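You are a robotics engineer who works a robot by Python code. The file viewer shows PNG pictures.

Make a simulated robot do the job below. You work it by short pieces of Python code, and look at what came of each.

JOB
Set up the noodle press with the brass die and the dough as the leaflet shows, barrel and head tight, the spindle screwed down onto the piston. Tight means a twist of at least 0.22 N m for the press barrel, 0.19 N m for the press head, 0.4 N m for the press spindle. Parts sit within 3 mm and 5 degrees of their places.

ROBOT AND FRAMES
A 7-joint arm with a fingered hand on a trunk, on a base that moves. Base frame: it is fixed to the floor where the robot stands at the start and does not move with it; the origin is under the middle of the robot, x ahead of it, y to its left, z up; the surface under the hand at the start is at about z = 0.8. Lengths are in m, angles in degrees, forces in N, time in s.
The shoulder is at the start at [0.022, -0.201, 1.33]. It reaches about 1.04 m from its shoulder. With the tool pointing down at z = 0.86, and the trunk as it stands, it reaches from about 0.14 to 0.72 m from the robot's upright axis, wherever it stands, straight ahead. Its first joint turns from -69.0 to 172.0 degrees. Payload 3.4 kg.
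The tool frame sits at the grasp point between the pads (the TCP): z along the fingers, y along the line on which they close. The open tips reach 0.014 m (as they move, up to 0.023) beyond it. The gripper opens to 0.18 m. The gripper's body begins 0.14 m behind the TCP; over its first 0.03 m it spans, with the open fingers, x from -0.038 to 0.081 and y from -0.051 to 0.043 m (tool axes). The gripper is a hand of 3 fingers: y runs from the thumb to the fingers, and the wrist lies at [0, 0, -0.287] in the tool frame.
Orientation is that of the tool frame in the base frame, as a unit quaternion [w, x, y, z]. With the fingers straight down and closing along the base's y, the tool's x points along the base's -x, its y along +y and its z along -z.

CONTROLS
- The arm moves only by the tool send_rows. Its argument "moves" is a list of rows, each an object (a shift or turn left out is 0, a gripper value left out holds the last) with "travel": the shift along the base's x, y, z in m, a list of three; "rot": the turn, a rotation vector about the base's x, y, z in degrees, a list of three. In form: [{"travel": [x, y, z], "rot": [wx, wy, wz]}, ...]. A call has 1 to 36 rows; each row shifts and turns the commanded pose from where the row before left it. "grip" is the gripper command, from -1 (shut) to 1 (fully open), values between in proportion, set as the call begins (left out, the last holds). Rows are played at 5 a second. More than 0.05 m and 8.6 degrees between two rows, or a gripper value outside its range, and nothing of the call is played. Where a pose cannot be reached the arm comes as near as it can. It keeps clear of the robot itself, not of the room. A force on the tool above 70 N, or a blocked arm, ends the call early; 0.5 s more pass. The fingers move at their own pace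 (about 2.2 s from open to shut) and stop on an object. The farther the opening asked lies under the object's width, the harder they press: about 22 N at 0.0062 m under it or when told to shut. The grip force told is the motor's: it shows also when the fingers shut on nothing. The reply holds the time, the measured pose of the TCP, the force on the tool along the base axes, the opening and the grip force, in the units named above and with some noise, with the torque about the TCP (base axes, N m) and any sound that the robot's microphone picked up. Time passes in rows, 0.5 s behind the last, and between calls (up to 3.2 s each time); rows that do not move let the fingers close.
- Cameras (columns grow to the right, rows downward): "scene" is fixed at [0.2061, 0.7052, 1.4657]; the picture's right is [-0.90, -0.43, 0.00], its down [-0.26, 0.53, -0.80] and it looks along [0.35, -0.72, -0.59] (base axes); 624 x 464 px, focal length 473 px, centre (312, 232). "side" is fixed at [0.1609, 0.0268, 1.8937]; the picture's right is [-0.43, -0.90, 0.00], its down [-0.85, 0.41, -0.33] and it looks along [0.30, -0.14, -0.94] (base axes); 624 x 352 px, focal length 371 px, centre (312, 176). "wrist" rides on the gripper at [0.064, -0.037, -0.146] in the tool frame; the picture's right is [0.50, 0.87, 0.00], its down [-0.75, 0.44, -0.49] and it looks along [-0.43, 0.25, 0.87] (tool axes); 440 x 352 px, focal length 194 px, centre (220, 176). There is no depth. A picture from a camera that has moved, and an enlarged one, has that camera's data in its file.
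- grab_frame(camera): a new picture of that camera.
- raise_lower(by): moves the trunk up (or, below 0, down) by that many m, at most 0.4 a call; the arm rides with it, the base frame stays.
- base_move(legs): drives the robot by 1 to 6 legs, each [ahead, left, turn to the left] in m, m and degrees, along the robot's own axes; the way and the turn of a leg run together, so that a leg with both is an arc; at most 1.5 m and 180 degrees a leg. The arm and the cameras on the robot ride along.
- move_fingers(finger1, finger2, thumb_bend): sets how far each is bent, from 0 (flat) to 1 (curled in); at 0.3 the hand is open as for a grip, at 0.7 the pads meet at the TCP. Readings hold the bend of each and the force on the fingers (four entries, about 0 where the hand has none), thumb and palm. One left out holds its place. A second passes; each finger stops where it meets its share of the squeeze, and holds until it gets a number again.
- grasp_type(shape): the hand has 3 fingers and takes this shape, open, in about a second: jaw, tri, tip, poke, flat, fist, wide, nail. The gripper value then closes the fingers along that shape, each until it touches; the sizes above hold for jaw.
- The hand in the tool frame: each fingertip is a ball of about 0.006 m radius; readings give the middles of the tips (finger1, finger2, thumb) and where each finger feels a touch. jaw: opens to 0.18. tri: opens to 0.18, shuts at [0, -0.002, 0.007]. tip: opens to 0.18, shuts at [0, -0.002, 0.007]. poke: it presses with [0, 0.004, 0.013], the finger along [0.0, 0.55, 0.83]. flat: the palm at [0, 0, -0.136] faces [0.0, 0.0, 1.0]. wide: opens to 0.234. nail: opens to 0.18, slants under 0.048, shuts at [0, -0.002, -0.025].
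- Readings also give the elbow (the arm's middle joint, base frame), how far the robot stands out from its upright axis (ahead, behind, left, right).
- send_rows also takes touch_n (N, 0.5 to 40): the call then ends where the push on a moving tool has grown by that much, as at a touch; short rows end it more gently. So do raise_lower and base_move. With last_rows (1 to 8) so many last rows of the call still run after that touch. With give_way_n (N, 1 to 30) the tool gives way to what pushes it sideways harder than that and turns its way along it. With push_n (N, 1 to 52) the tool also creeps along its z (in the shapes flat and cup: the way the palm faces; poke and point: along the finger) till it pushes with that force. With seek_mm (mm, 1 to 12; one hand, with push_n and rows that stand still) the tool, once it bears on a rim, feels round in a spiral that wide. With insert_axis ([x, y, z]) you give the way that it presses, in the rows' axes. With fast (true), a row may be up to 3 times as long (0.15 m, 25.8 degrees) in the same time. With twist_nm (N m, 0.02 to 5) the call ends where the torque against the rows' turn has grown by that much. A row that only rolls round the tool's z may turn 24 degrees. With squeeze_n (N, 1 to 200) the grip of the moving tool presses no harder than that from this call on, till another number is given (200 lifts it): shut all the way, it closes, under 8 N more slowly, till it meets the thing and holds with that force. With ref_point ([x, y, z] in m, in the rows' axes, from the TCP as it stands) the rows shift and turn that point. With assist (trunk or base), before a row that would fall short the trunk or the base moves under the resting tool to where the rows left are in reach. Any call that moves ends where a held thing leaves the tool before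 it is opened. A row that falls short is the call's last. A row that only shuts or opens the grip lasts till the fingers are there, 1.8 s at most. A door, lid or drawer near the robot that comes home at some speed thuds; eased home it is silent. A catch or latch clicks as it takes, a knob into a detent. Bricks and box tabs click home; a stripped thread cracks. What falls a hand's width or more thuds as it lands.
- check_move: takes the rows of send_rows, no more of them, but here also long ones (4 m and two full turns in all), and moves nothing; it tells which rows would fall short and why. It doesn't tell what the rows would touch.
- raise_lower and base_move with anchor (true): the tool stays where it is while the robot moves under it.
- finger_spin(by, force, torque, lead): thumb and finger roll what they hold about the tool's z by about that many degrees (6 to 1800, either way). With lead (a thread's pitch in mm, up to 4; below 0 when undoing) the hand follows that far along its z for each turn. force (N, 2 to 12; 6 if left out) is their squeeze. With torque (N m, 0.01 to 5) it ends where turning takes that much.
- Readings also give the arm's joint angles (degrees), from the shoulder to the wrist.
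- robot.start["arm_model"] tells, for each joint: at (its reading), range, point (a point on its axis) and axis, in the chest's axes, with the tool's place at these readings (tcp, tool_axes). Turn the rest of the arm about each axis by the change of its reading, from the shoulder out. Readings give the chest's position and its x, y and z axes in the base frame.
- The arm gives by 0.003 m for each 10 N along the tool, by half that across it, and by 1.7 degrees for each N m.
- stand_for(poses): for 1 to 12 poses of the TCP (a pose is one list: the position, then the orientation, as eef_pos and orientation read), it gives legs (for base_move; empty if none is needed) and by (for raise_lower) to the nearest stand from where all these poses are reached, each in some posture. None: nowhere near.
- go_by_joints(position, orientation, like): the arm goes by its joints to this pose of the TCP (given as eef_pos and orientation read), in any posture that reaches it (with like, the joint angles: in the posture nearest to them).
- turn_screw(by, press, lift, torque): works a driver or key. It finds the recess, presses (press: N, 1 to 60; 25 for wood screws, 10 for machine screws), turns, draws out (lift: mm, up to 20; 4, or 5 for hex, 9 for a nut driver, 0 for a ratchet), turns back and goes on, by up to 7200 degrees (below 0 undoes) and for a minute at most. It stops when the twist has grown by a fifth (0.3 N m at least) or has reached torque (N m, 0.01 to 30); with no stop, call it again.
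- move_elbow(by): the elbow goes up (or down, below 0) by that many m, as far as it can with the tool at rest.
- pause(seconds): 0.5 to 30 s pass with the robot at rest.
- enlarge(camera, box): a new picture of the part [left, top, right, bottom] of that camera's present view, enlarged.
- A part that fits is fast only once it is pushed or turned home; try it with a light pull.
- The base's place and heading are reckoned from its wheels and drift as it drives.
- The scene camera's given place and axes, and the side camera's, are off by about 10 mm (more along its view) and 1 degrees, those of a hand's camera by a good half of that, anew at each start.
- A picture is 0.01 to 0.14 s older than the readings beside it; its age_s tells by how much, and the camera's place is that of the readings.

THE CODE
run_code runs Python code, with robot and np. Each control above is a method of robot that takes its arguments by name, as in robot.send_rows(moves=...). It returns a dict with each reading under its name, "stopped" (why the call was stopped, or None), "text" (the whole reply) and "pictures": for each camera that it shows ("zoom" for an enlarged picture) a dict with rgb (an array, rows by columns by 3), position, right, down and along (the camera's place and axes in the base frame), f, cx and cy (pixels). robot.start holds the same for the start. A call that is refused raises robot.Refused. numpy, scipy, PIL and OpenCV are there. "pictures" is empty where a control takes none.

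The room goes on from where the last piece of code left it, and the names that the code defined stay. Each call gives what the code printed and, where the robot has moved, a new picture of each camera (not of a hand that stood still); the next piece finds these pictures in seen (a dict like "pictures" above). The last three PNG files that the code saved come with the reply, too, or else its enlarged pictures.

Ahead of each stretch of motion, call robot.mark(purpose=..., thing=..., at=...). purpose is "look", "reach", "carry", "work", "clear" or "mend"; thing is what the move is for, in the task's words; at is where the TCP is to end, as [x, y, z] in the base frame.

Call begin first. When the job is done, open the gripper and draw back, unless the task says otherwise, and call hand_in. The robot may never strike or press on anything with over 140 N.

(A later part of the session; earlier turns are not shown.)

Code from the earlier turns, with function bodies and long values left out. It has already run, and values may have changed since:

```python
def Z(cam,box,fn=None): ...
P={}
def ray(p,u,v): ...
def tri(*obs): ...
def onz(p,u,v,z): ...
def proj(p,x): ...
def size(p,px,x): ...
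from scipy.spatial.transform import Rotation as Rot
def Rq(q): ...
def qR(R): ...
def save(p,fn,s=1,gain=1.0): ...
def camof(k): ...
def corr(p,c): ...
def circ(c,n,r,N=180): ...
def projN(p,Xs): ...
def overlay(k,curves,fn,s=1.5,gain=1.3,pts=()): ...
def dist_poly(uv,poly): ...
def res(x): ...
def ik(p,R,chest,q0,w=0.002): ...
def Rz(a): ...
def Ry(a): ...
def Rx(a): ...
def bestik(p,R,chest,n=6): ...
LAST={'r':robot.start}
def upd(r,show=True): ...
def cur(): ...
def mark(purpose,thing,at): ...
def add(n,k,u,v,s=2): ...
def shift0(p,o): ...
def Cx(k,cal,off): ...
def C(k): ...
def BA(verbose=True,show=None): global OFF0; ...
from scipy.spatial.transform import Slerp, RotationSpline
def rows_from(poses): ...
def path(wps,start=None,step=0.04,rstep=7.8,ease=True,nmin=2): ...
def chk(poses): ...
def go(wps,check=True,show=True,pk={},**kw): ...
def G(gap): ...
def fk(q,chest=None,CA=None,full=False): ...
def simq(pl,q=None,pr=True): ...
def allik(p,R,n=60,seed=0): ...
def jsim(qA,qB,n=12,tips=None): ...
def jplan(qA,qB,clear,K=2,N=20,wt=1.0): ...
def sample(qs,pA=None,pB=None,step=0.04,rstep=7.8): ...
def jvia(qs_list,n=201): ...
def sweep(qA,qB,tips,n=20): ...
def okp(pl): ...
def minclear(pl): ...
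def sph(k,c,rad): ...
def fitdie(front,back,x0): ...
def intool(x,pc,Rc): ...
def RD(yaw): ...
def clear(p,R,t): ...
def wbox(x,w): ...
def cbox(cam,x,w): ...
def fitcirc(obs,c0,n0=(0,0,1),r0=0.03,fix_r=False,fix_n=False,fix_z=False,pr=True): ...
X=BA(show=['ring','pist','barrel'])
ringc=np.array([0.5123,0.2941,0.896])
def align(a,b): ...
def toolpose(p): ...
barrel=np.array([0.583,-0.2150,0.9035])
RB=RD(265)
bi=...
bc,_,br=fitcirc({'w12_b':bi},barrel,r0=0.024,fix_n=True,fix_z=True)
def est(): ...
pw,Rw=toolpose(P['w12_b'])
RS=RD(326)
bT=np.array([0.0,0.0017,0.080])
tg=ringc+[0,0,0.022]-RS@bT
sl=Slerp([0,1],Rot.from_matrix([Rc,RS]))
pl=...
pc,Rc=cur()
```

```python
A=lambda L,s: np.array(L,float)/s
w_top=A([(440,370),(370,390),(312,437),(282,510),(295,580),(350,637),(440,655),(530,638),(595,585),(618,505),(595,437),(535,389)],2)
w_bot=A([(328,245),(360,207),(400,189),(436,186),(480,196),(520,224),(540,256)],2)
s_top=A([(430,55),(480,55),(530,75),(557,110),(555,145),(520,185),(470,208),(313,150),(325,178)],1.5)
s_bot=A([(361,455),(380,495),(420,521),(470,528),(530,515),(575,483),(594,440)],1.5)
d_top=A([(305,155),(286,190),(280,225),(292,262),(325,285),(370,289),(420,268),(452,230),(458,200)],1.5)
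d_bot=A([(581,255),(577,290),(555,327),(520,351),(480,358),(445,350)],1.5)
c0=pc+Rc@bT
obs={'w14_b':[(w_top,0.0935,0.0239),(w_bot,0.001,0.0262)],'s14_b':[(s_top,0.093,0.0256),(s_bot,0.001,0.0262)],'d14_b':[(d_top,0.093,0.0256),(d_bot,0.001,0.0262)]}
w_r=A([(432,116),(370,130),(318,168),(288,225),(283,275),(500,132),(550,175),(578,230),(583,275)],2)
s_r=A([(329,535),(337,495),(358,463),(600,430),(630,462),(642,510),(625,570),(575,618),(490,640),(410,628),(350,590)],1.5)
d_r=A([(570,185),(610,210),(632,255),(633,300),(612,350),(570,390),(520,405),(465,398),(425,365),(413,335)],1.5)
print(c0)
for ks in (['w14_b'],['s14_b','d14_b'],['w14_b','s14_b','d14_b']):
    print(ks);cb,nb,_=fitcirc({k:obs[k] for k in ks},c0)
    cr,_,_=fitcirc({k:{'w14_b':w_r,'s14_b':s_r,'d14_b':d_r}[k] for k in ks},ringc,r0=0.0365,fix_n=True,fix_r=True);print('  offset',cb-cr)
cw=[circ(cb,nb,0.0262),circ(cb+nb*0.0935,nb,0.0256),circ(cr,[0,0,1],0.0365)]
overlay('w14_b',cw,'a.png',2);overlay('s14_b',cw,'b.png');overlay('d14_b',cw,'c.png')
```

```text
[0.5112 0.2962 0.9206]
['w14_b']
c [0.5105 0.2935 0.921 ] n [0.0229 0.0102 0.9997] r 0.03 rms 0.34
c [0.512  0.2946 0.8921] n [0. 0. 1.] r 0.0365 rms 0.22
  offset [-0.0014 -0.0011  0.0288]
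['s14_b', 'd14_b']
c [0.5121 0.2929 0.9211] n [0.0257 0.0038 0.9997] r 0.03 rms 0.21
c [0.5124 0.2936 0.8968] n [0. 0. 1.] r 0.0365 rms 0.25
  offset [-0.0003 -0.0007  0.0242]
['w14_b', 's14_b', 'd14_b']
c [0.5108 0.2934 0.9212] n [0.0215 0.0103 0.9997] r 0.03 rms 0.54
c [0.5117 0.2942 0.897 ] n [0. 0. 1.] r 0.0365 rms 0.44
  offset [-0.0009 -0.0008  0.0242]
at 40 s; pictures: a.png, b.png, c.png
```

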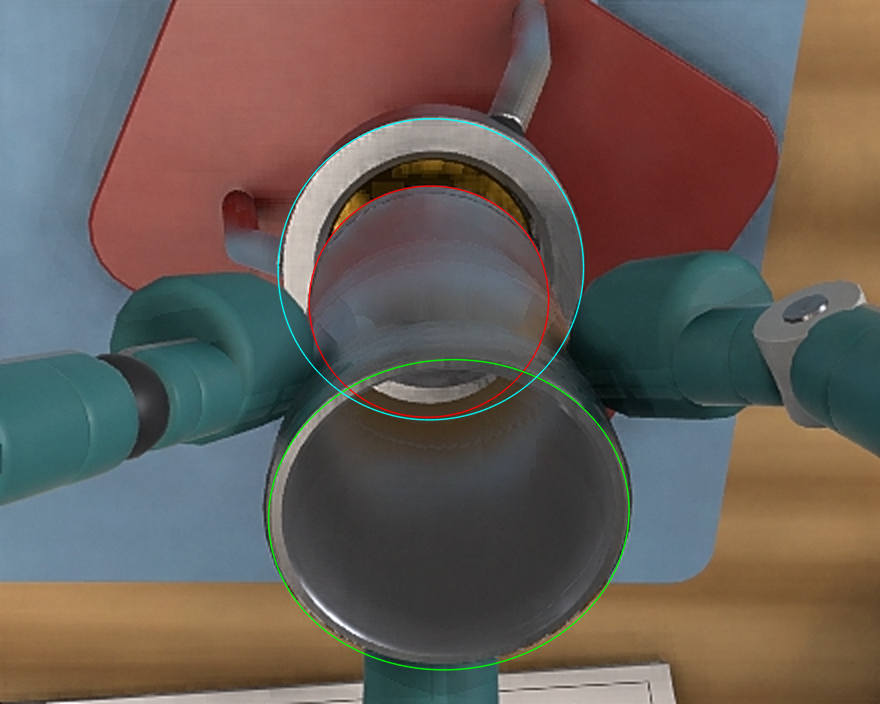

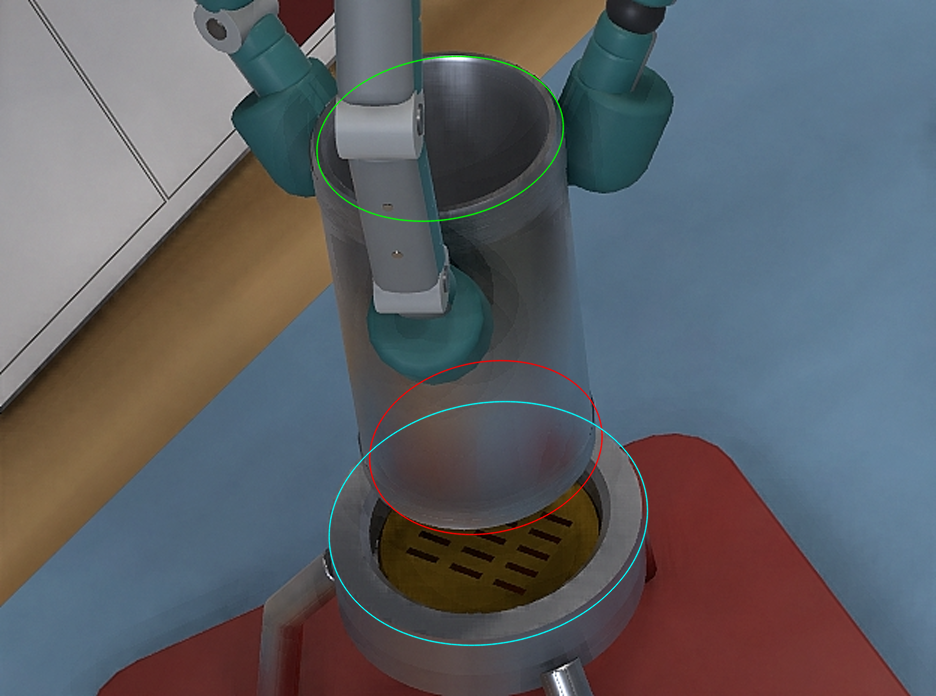

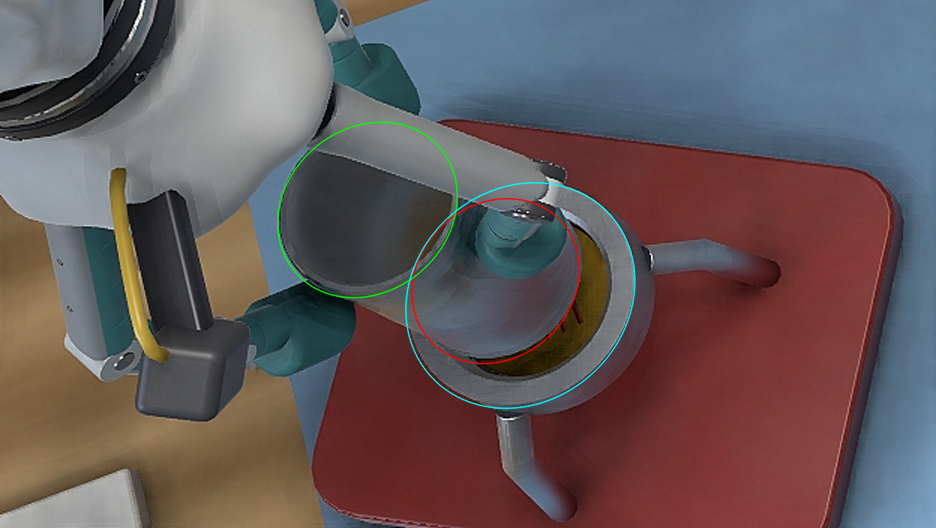

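```python
pw,Rw=toolpose(P['w14_b']);print(Rot.from_matrix(Rw@RS.T).as_rotvec(degrees=True))
rows=[{'travel':[0.0003,0.0006,-0.006],'rot':[-0.15,-0.1,0]},{'travel':[0.0002,0.0006,-0.008],'rot':[-0.15,-0.1,0]},{'travel':[0,0,-0.005]}]
r=upd(robot.send_rows(moves=rows),False)
r=upd(robot.send_rows(moves=[{'travel':[0,0,-0.0015]}]*10,touch_n=4))
P['w15_b']=Z('wrist',[150,80,300,210]);save(P['w15_b'],'a.png',2,1.4)
P['s15_b']=Z('scene',cbox('scene',ringc+[0,0,0.04],120));save(P['s15_b'],'b.png',1.5,1.5)
P['d15_b']=Z('side',cbox('side',ringc+[0,0,0.03],100));save(P['d15_b'],'c.png',1.5,1.4)
```

```text
[0.3046 0.1016 0.1462]
stopped: stopped in row 6: the force on the tool changed by as much as was asked; the commanded pose now lies on the row's line, as far along as the tool got
time_s: 42.4 | eef_pos: [0.5104, 0.2946, 0.9758] | orientation: [0.0, 0.292, 0.956, -0.001] | ft_force: [-2.3, -0.1, -2.6] | wrist_torque: [-0.02, -0.01, -0.02] | finger_gap: 0.0471 | gripper_force: 14.8 | shape: jaw | bend: [0.6, 0.59, 0.6] | finger forces: [14.4, 14.5, 0.0, 0.1, 14.6, 0.0] | fingertips: [[0.0253, 0.0152, 0.006], [-0.0266, 0.0156, 0.0068], [0.0001, -0.0265, 0.0068]] | touch: [[0.023, 0.0141, 0.0067], [-0.024, 0.0134, 0.0072], [-0.0008, -0.0239, 0.0071]] | joint angles: [95.4, 10.3, -88.1, 85.9, -87.7, 92.8, -160.4] | joints allow a turn about the tool's z of: [330.0, -10.0] | robot x, y, heading: [0.0321, 0.1818, 0.2] | chest position: [0.0515, 0.1803, 1.2282] | stopped in row 6: the force on the tool changed by as much as was asked; the commanded pose now lies on the row's line, as far along as the tool got
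at 42 s; pictures: scene, wrist, side, a.png, b.png, c.png
```

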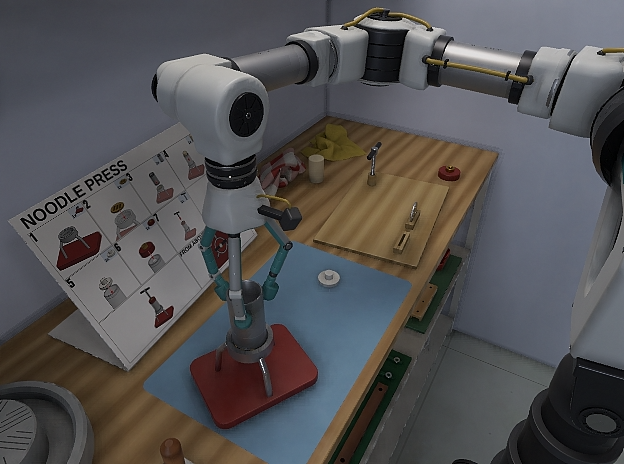

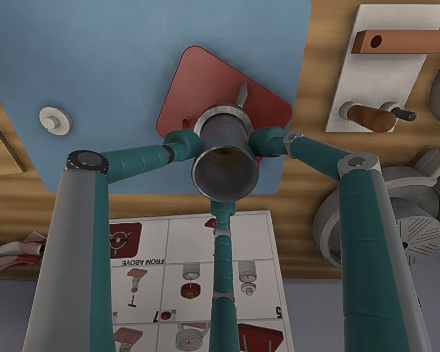

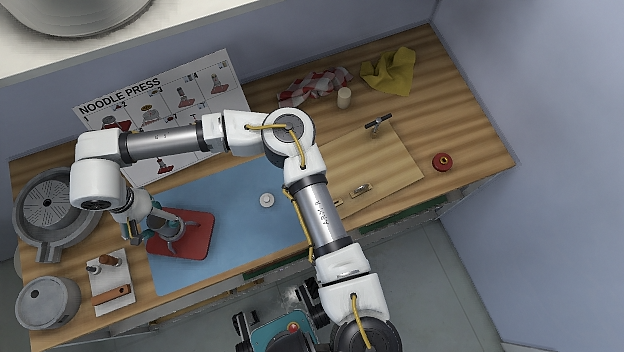

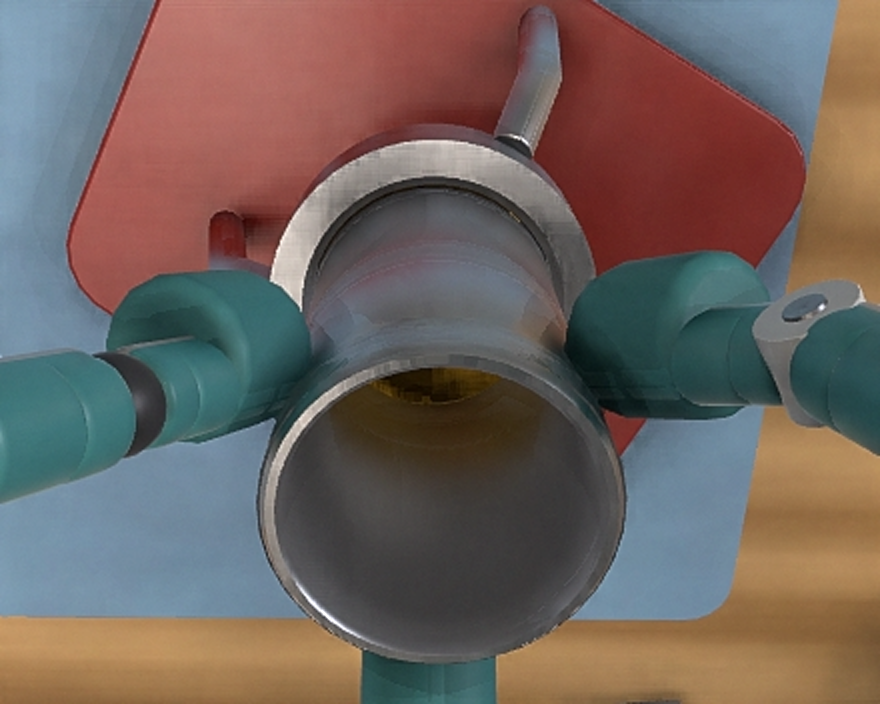

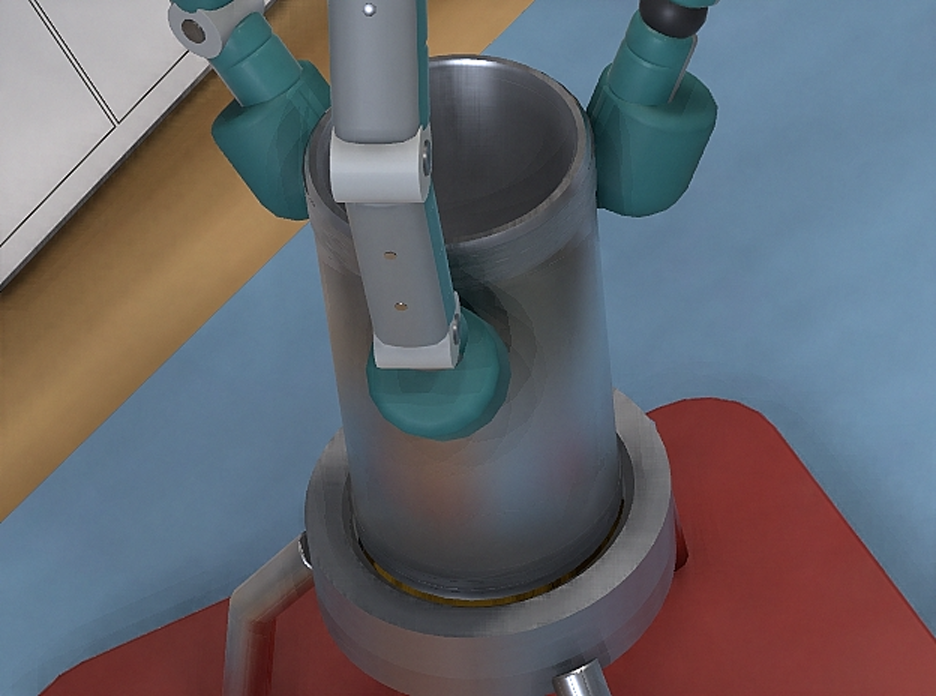

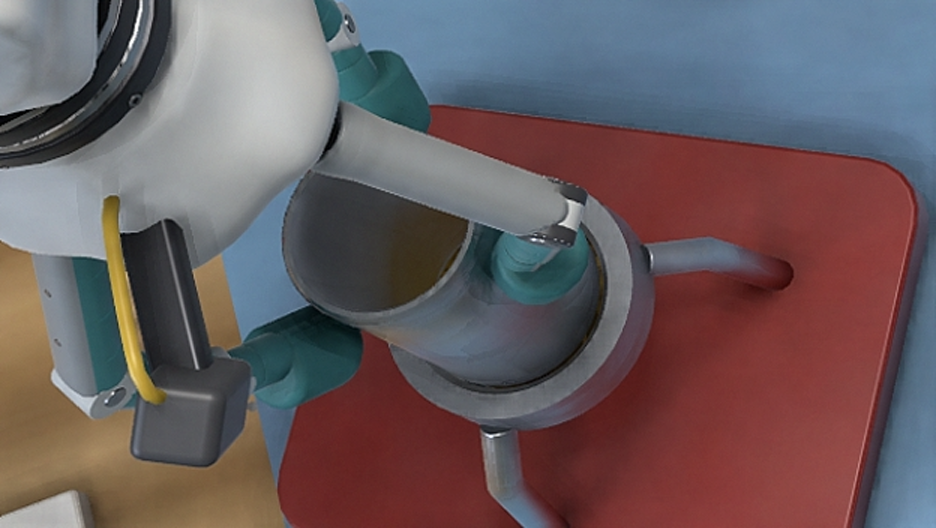

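```python
mark('work','press barrel',[0.511,0.2945,0.970])
def roll(total,step,ease=True):
    """rows that roll the tool about its own z (positive: clockwise from above)"""
    R=cur()[1];n=int(np.ceil(abs(total)/step+(0.5 if ease else 0)));w=np.ones(n)
    if ease and n>2: w[0]=0.5
    a=w/w.sum()*total;return [{'rot':[0,0,round(float(-x),3)]} for x in a]
z0=cur()[0][2]
r=upd(robot.send_rows(moves=roll(170,12),push_n=3,twist_nm=0.25,squeeze_n=12))
print('sank',z0-cur()[0][2])
P['s16_b']=Z('scene',cbox('scene',ringc+[0,0,0.04],120));save(P['s16_b'],'b.png',1.5,1.5)
```

```text
stopped: None
time_s: 46.0 | eef_pos: [0.5126, 0.2955, 0.9735] | orientation: [-0.005, 0.978, -0.21, -0.001] | ft_force: [2.1, 3.3, -0.6] | wrist_torque: [0.07, 0.02, 0.03] | finger_gap: 0.0474 | gripper_force: 11.5 | shape: jaw | bend: [0.6, 0.59, 0.6] | finger forces: [9.4, 11.9, 0.1, 0.1, 12.6, 0.0] | fingertips: [[0.0253, 0.0152, 0.006], [-0.0267, 0.0142, 0.0073], [0.0007, -0.0296, 0.0077]] | touch: [[0.0219, 0.0133, 0.0059], [-0.0244, 0.0117, 0.0073], [-0.0008, -0.0252, 0.0064]] | joint angles: [96.4, 10.7, -89.5, 85.9, -86.5, 90.9, 9.5] | joints allow a turn about the tool's z of: [160.0, -180.0] | robot x, y, heading: [0.0322, 0.1818, 0.2] | chest position: [0.0532, 0.1833, 1.228]
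sank 0.0022999999999999687
at 46 s; pictures: scene, wrist, side, b.png
```

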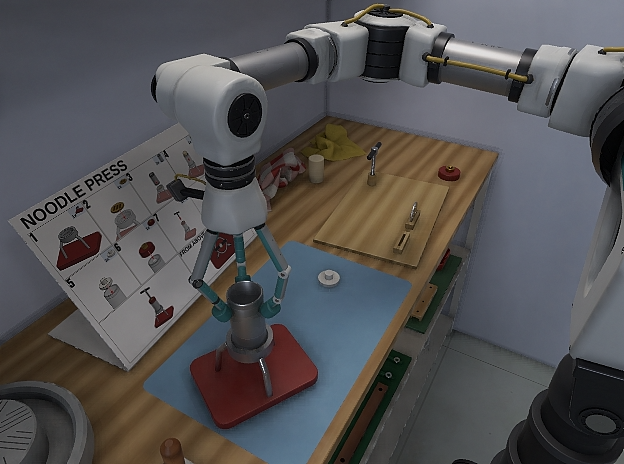

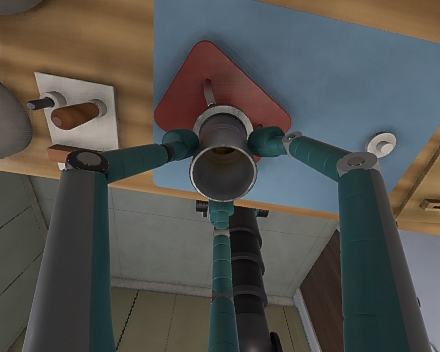

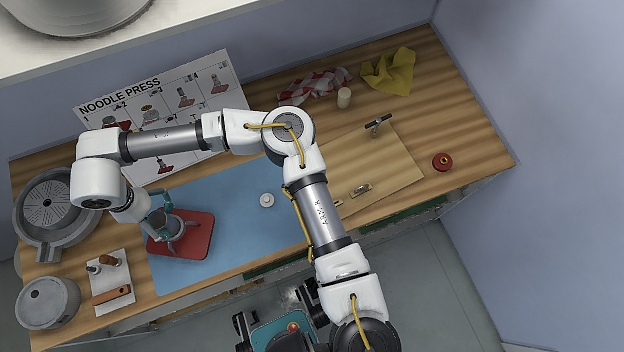

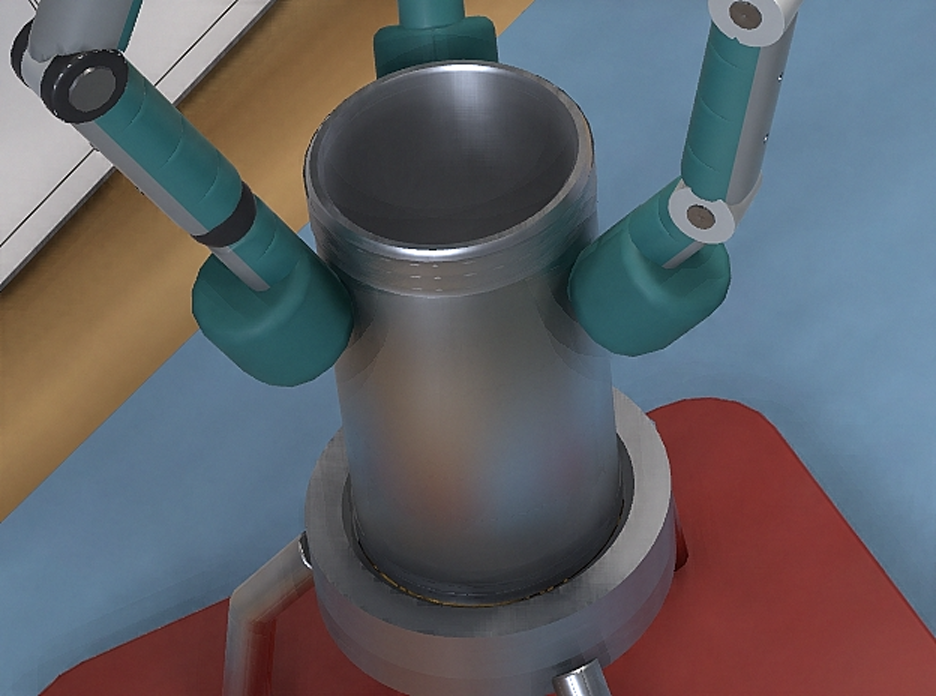

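```python
z0=cur()[0][2]
r=upd(robot.send_rows(moves=roll(152,12),push_n=3,twist_nm=0.25))
print('sank',z0-cur()[0][2])
P['s17_b']=Z('scene',cbox('scene',ringc+[0,0,0.04],120));save(P['s17_b'],'b.png',1.5,1.5)
```

```text
stopped: None
time_s: 49.3 | eef_pos: [0.5112, 0.2933, 0.9722] | orientation: [0.004, -0.034, 0.999, -0.001] | ft_force: [2.9, -0.4, -2.6] | wrist_torque: [0.02, -0.02, 0.01] | finger_gap: 0.047 | gripper_force: 12.1 | shape: jaw | bend: [0.6, 0.59, 0.6] | finger forces: [10.0, 11.9, 0.0, 0.0, 10.0, 0.0] | fingertips: [[0.026, 0.0145, 0.0069], [-0.0261, 0.0165, 0.0067], [0.0003, -0.0281, 0.0067]] | touch: [[0.0238, 0.0128, 0.0071], [-0.0235, 0.0129, 0.0071], [-0.0011, -0.0236, 0.0077]] | joint angles: [98.4, 10.4, -92.2, 86.2, -84.9, 89.2, 161.7] | joints allow a turn about the tool's z of: [10.0, -330.0] | robot x, y, heading: [0.0321, 0.1818, 0.2] | chest position: [0.052, 0.1814, 1.2282]
sank 0.0013000000000000789
at 49 s; pictures: scene, wrist, side, b.png
```

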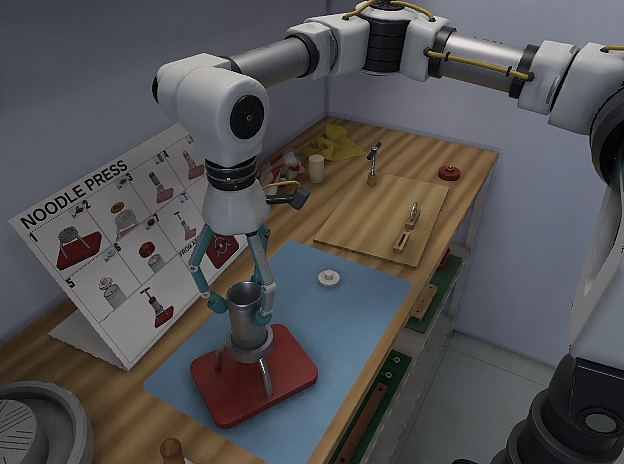

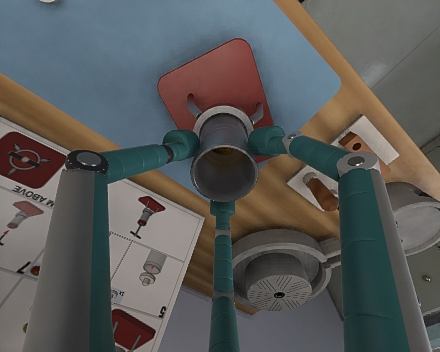

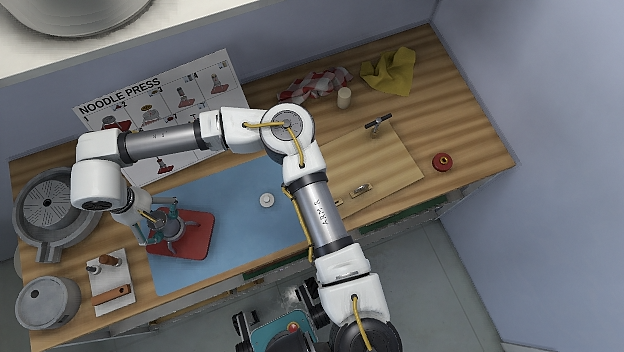

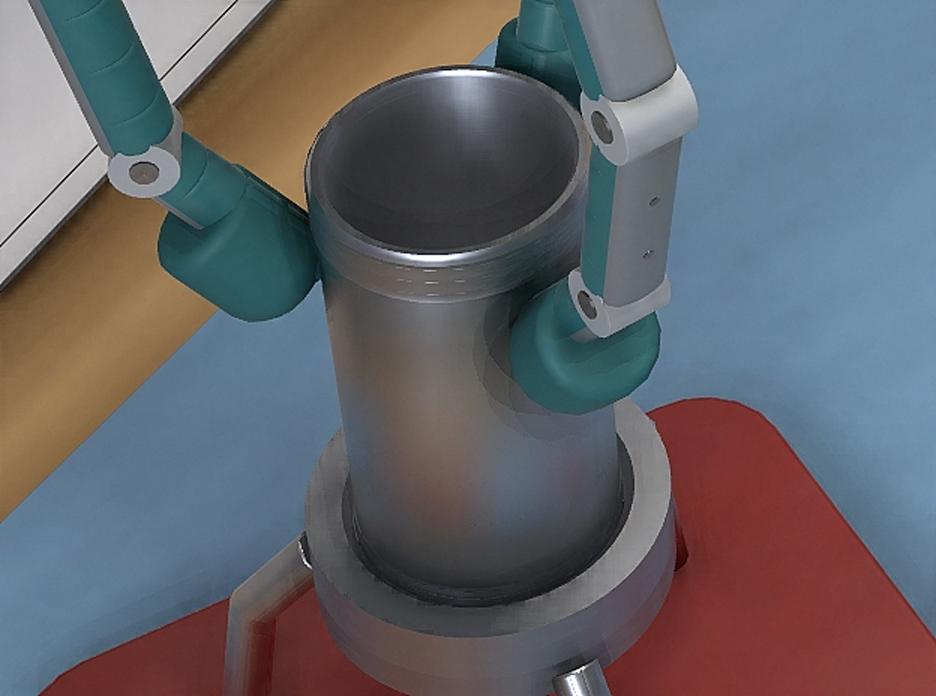

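```python
def windback(total,gap,shift=(0,0,0),squeeze=12,wait=2):
    rows=[{}]*wait
    if any(shift): rows=[{}]*(wait-1)+[{'travel':list(shift)}]
    r=upd(robot.send_rows(moves=rows+roll(-total,23.5),grip=G(gap)),False)
    print('back:',r['stopped'],r['eef_pos'],r['orientation'],r['joint angles'],r['ft_force'])
    return r
r=windback(324,0.068,(0.0006,0.0003,0))
r=upd(robot.send_rows(moves=[{}],grip=-1,squeeze_n=12))
P['s18_b']=Z('scene',cbox('scene',ringc+[0,0,0.04],120));save(P['s18_b'],'b.png',1.5,1.5)
```

```text
back: None [0.5123, 0.2943, 0.9731] [0.001, 0.277, 0.961, -0.002] [94.2, 10.1, -86.7, 85.4, -89.0, 94.0, -162.5] [0.3, 0.2, 0.7]
stopped: None
time_s: 55.5 | eef_pos: [0.5127, 0.2945, 0.9738] | orientation: [0.001, 0.278, 0.961, -0.002] | ft_force: [-0.2, -0.5, -0.5] | mean force: [-0.04, 0.17, -0.13] | wrist_torque: [0.04, -0.01, 0.0] | finger_gap: 0.0476 | gripper_force: 12.4 | shape: jaw | bend: [0.59, 0.6, 0.6] | finger forces: [11.1, 10.4, 0.0, 0.1, 11.1, 0.0] | fingertips: [[0.0265, 0.0163, 0.0068], [-0.0251, 0.0148, 0.0065], [-0.0004, -0.0285, 0.0075]] | touch: [[0.0218, 0.0126, 0.007], [-0.0218, 0.0128, 0.0066], [0.0, -0.0256, 0.0061]] | joint angles: [94.1, 10.0, -86.8, 85.4, -89.0, 93.9, -162.3] | joints allow a turn about the tool's z of: [330.0, 0.0] | robot x, y, heading: [0.0321, 0.1818, 0.2] | chest position: [0.0516, 0.1813, 1.2282]
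at 56 s; pictures: scene, wrist, side, b.png
```

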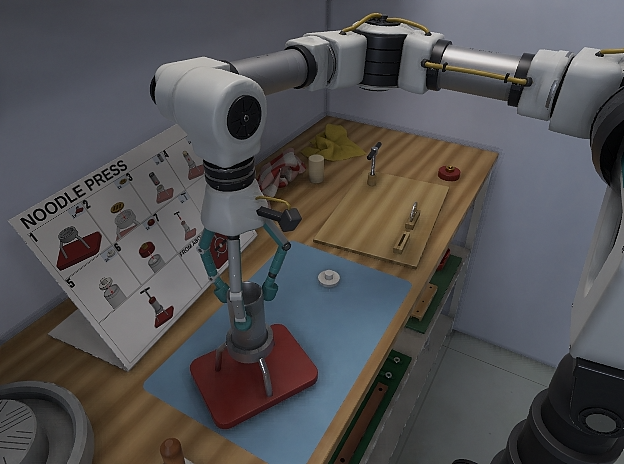

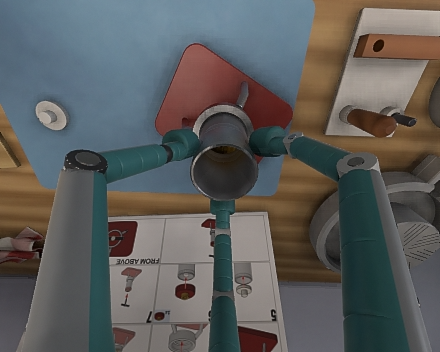

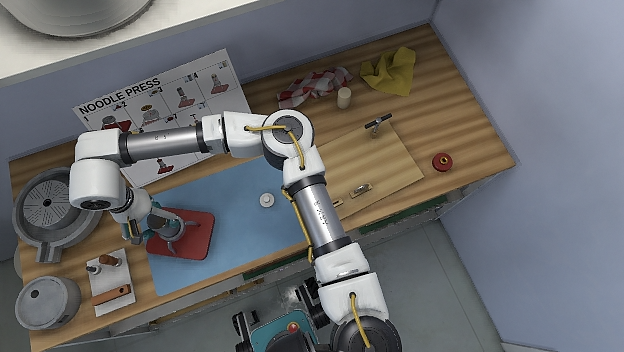

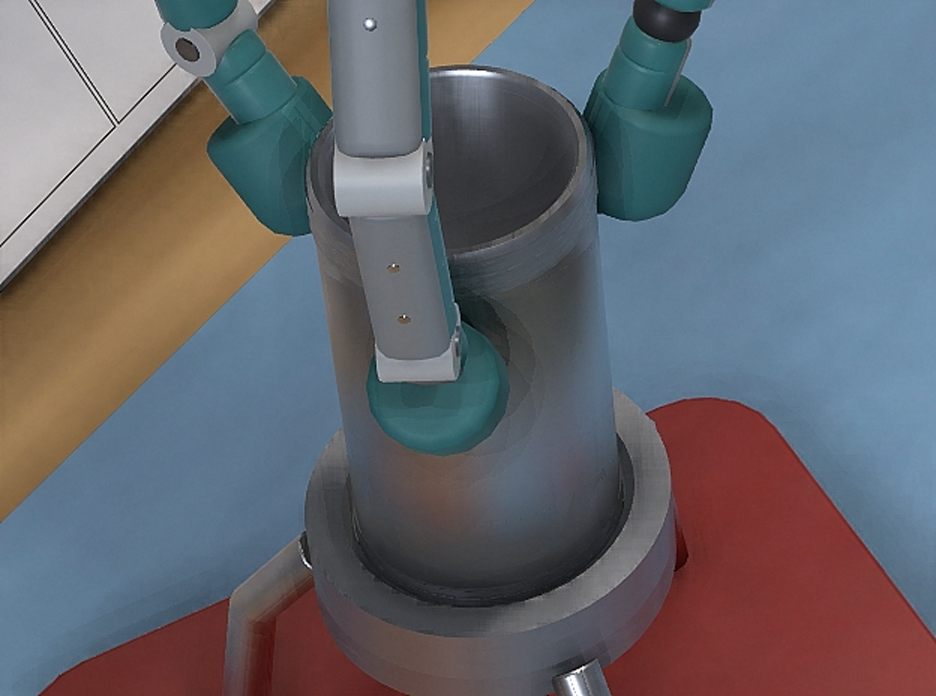

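```python
z0=cur()[0][2];q0=LAST['r']['joint angles'][6]
r=upd(robot.send_rows(moves=roll(318,9),push_n=3,twist_nm=0.14,squeeze_n=10))
print('sank',z0-cur()[0][2],'turned',r['joint angles'][6]-q0)
P['s19_b']=Z('scene',cbox('scene',ringc+[0,0,0.04],120));save(P['s19_b'],'b.png',1.5,1.5)
```

```text
stopped: None
time_s: 63.3 | eef_pos: [0.5125, 0.2951, 0.9688] | orientation: [-0.001, -0.084, 0.996, 0.0] | ft_force: [1.3, 2.0, 1.7] | wrist_torque: [0.0, -0.01, 0.03] | finger_gap: 0.0476 | gripper_force: 10.2 | shape: jaw | bend: [0.59, 0.6, 0.6] | finger forces: [10.7, 9.3, 0.0, 0.0, 10.5, 0.0] | fingertips: [[0.0276, 0.0147, 0.0059], [-0.0251, 0.0148, 0.0065], [-0.0004, -0.0285, 0.0075]] | touch: [[0.0241, 0.0136, 0.0072], [-0.022, 0.0124, 0.0063], [0.0007, -0.0251, 0.0071]] | joint angles: [94.6, 10.3, -87.8, 85.6, -88.5, 92.7, 155.8] | joints allow a turn about the tool's z of: [10.0, -320.0] | robot x, y, heading: [0.0322, 0.1818, 0.2] | chest position: [0.0519, 0.1817, 1.2278]
sank 0.0050000000000000044 turned 318.1
at 63 s; pictures: scene, wrist, side, b.png
```

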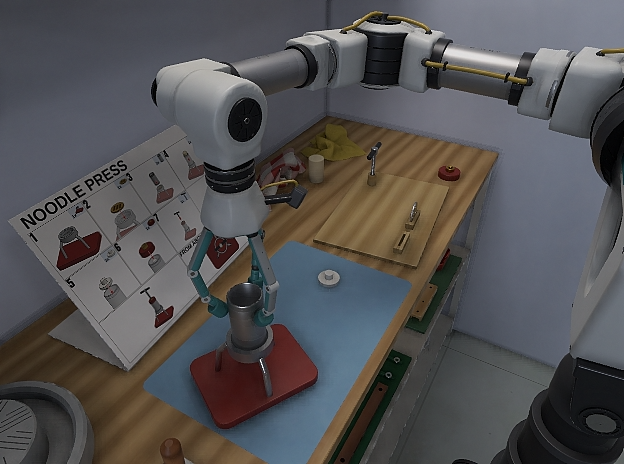

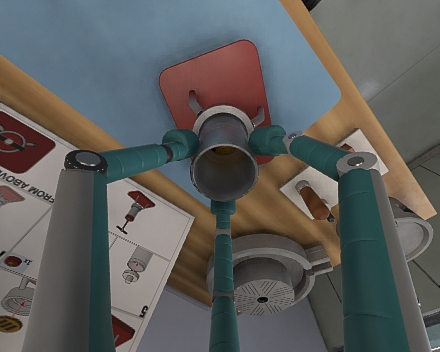

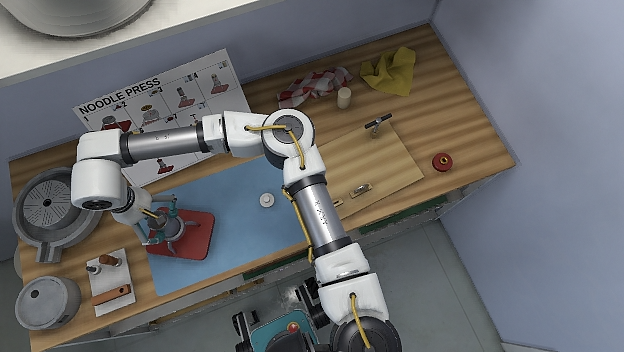

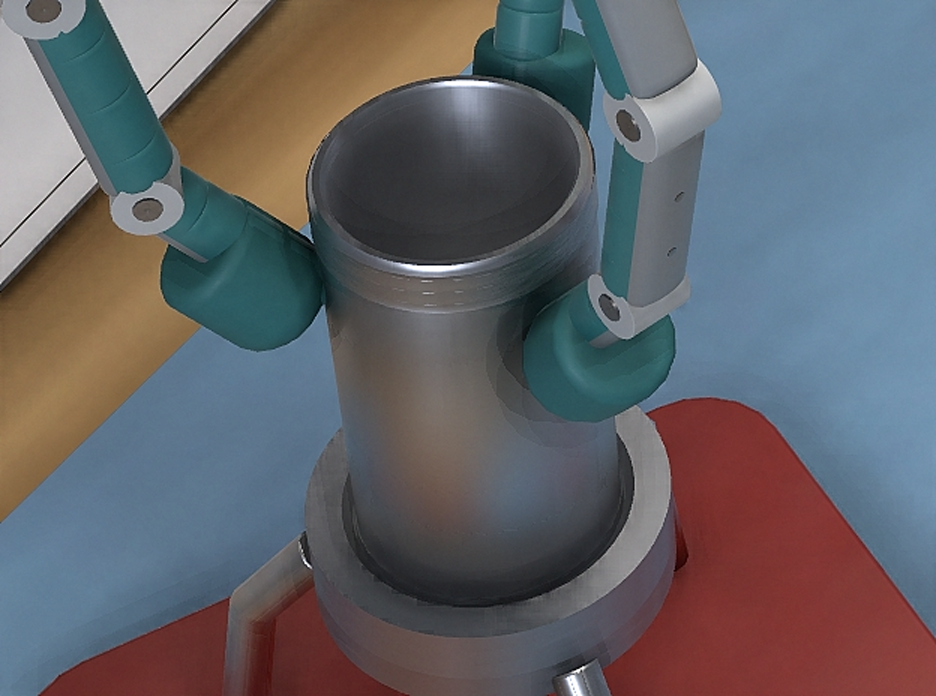

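```python
r=windback(270,0.068)
r=upd(robot.send_rows(moves=[{}],grip=-1,squeeze_n=10),False)
z0=cur()[0][2];q0=LAST['r']['joint angles'][6]
r=upd(robot.send_rows(moves=roll(250,7.2),push_n=3,twist_nm=0.15))
print('sank',z0-cur()[0][2],'turned',r['joint angles'][6]-q0)
P['s20_b']=Z('scene',cbox('scene',ringc+[0,0,0.04],120));save(P['s20_b'],'b.png',1.5,1.5)
```

```text
back: None [0.5123, 0.2949, 0.9686] [0.0, 0.645, 0.764, -0.004] [93.3, 10.0, -86.3, 85.1, -89.6, 94.3, -114.5] [0.0, -0.5, 0.3]
stopped: stopped in row 18: the torque grew by the amount asked; the commanded pose is now the measured one
time_s: 73.0 | eef_pos: [0.5116, 0.2942, 0.9691] | orientation: [-0.005, 0.998, -0.064, -0.003] | ft_force: [0.9, 0.0, 0.8] | wrist_torque: [-0.03, -0.02, 0.05] | finger_gap: 0.0487 | gripper_force: 9.9 | shape: jaw | bend: [0.6, 0.6, 0.59] | finger forces: [8.6, 10.2, 0.0, 0.0, 9.9, 0.0] | fingertips: [[0.0254, 0.0156, 0.0074], [-0.0254, 0.0141, 0.0077], [0.0, -0.0299, 0.0071]] | touch: [[0.0223, 0.0133, 0.0066], [-0.0221, 0.0119, 0.0061], [0.0013, -0.0277, 0.0075]] | joint angles: [93.0, 10.5, -86.0, 85.7, -89.8, 93.7, -7.5] | joints allow a turn about the tool's z of: [180.0, -160.0] | robot x, y, heading: [0.0321, 0.1818, 0.2] | chest position: [0.0519, 0.1812, 1.2278] | stopped in row 18: the torque grew by the amount asked; the commanded pose is now the measured one
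sank -0.0006999999999999229 turned 106.8
at 73 s; pictures: scene, wrist, side, b.png
```

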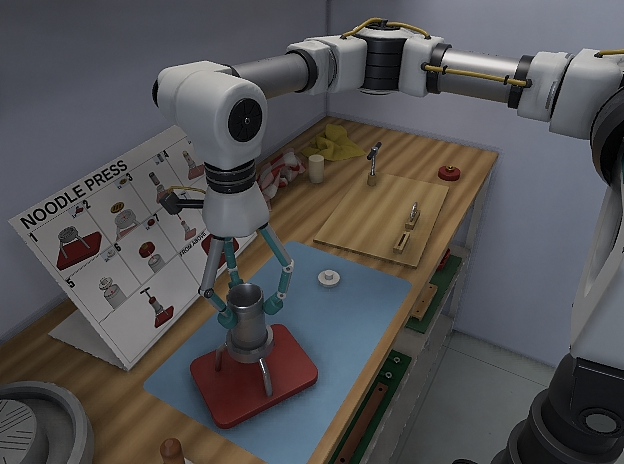

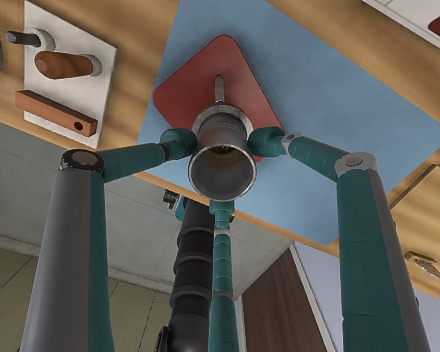

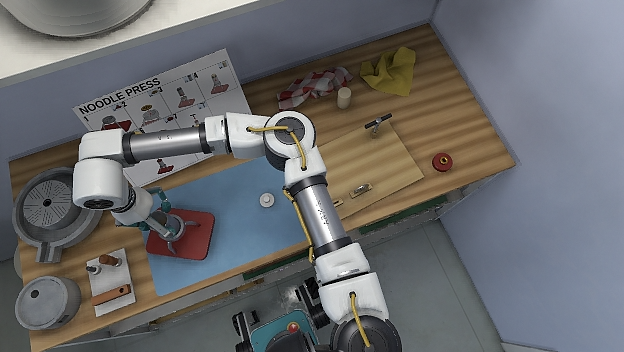

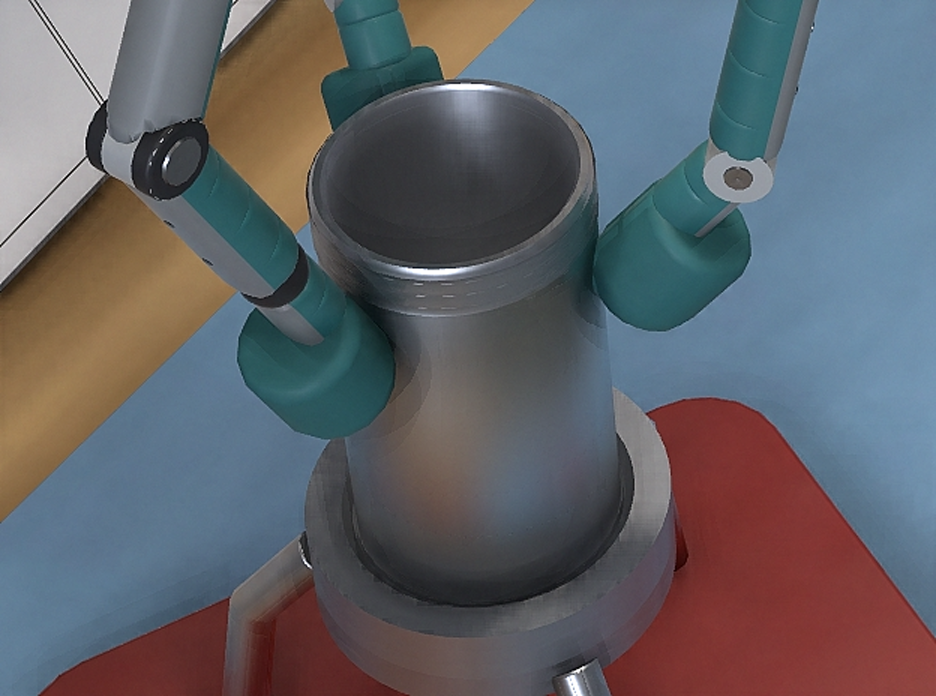

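```python
q0=LAST['r']['joint angles'][6]
r=upd(robot.send_rows(moves=roll(60,2.0,ease=False),twist_nm=0.3))
print('turned',r['joint angles'][6]-q0)
P['s21_b']=Z('scene',cbox('scene',ringc+[0,0,0.04],120));save(P['s21_b'],'b.png',1.5,1.5)
```

```text
stopped: stopped in row 6: the torque grew by the amount asked; the commanded pose is now the measured one
time_s: 75.0 | eef_pos: [0.5115, 0.2939, 0.9691] | orientation: [-0.004, 0.991, -0.132, -0.003] | ft_force: [2.3, -1.0, 1.1] | wrist_torque: [-0.01, -0.05, 0.39] | finger_gap: 0.0486 | gripper_force: 10.2 | shape: jaw | bend: [0.6, 0.6, 0.59] | finger forces: [8.5, 10.6, 0.1, 0.0, 10.3, 0.1] | fingertips: [[0.0251, 0.0136, 0.007], [-0.0248, 0.015, 0.0066], [-0.0009, -0.0306, 0.0069]] | touch: [[0.0221, 0.0132, 0.0072], [-0.0217, 0.0132, 0.0068], [-0.0001, -0.0269, 0.0067]] | joint angles: [93.0, 10.5, -86.0, 85.9, -89.9, 93.7, 0.7] | joints allow a turn about the tool's z of: [170.0, -170.0] | robot x, y, heading: [0.0321, 0.1818, 0.2] | chest position: [0.053, 0.1808, 1.2281] | stopped in row 6: the torque grew by the amount asked; the commanded pose is now the measured one
turned 8.2
at 75 s; pictures: scene, wrist, side, b.png
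```

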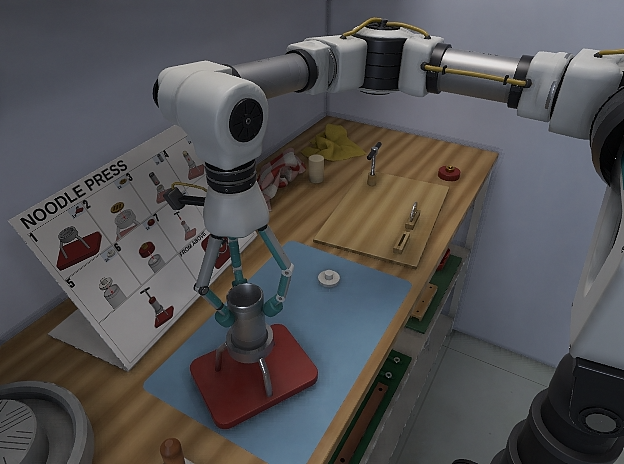

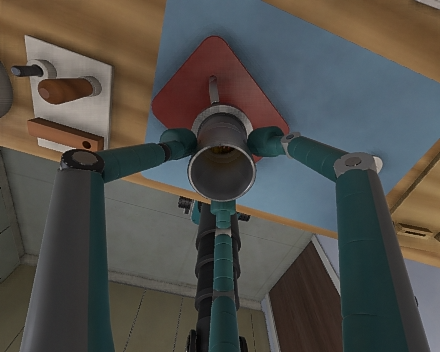

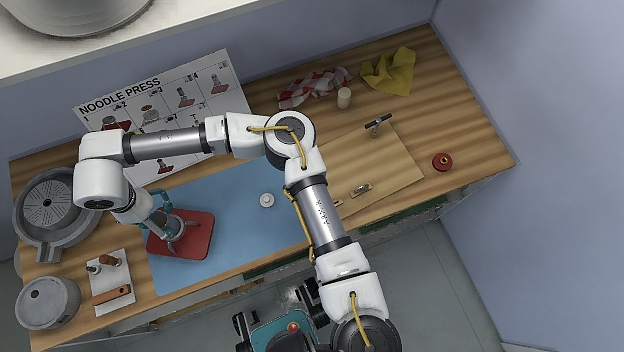

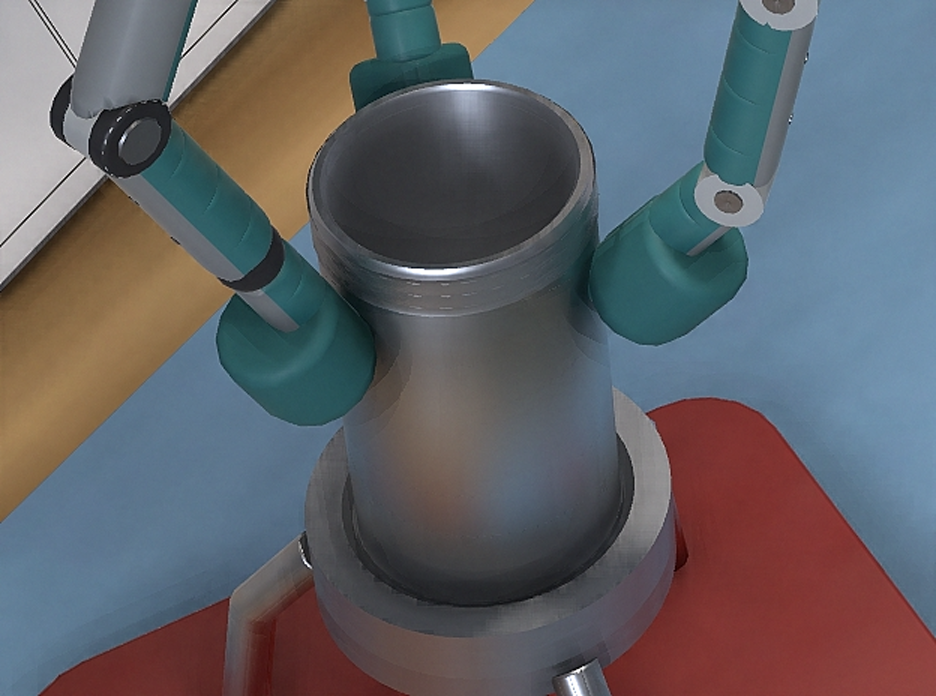

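```python
X=BA(show=['dough','spin','spinA','pist','boss','ring'])
dough=X['dough'].copy()
pc,Rc=cur();RDo=RD(168)
sl=Slerp([0,1],Rot.from_matrix([Rc,RDo]))
pl=path([(pc+[0,0,0.035],Rc),([0.525,0.23,1.02],Rc),([0.61,-0.08,0.99],sl(0.5).as_matrix()),(dough+[-0.006,0.02,0.06],RDo),(dough+[0,0,0.038],RDo)],step=0.045)
print(len(pl),okp(pl+[(dough,RDo)]))
mark('clear','press barrel',pc+[0,0,0.035])
r=upd(robot.send_rows(moves=[{}],grip=G(0.068),squeeze_n=5),False);print(r['finger_gap'],r['wrist_torque'],r['eef_pos'],r['time_s'])
mark('reach','dough',dough+[0,0,-0.003])
r=upd(robot.send_rows(moves=rows_from(pl)))
P['w22_d']=Z('wrist',wbox(dough-[0,0,0.02],130));overlay('w22_d',[circ(dough,[0,0,1],0.021),circ(dough-[0,0,0.066],[0,0,1],0.021)],'a.png',2,1.3)
P['s22_b']=Z('scene',cbox('scene',ringc+[0,0,0.04],120));save(P['s22_b'],'b.png',1.5,1.5)
P['d22_b']=Z('side',cbox('side',ringc+[0,0,0.04],100));save(P['d22_b'],'c.png',1.5,1.4)
```

```text
cost 26.735752518512097 n 83 off [ 0.      0.0005 -0.0016]
scene [0.0015 0.0015 0.0132] [ 0.2331 -0.2052 -0.1231]
side [-0.0001 -0.001   0.0001] [-0.1532 -0.3462 -0.1315]
wrist [-0.0037  0.0005  0.0008] [-0.0184  0.0377 -0.1295]
wrist sd [0.0003 0.0003 0.0006] [0.0783 0.0657 0.0882]
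pist [0.4971 0.025  0.8216] [0.0004 0.0004 0.0005]
boss [ 0.3741 -0.5203  0.8263] [0.0006 0.0006 0.001 ]
ring [0.5117 0.294  0.8956] [0.0006 0.0005 0.0008]
dough [ 0.6992 -0.3374  0.8665] [0.0006 0.0006 0.0008]
spin [ 0.5487 -0.3689  0.9149] [0.0005 0.0005 0.0006]
spinA [ 0.5469 -0.3251  0.9071] [0.0005 0.0009 0.001 ]
19 (True, 'every row is in reach')
0.0674 [0.0, 0.06, 0.03] [0.5115, 0.2955, 0.9674] 76.2
stopped: None
time_s: 81.0 | eef_pos: [0.7003, -0.3354, 0.9028] | orientation: [-0.001, 0.994, -0.111, 0.002] | ft_force: [-0.5, 0.1, -0.1] | wrist_torque: [0.02, -0.01, -0.01] | finger_gap: 0.0679 | gripper_force: 0.1 | shape: jaw | bend: [0.55, 0.55, 0.55] | finger forces: [0.1, 0.0, 0.1, 0.0, 0.1, 0.0] | fingertips: [[0.0348, 0.0211, 0.0083], [-0.0356, 0.0199, 0.0066], [0.0008, -0.0407, 0.0063]] | joint angles: [86.8, 49.7, -82.7, 38.2, -94.7, 88.3, -88.9] | joints allow a turn about the tool's z of: [260.0, -80.0] | robot x, y, heading: [0.0322, 0.1818, 0.2] | chest position: [0.0506, 0.1749, 1.2287]
at 81 s; pictures: scene, wrist, side, a.png, b.png, c.png
```

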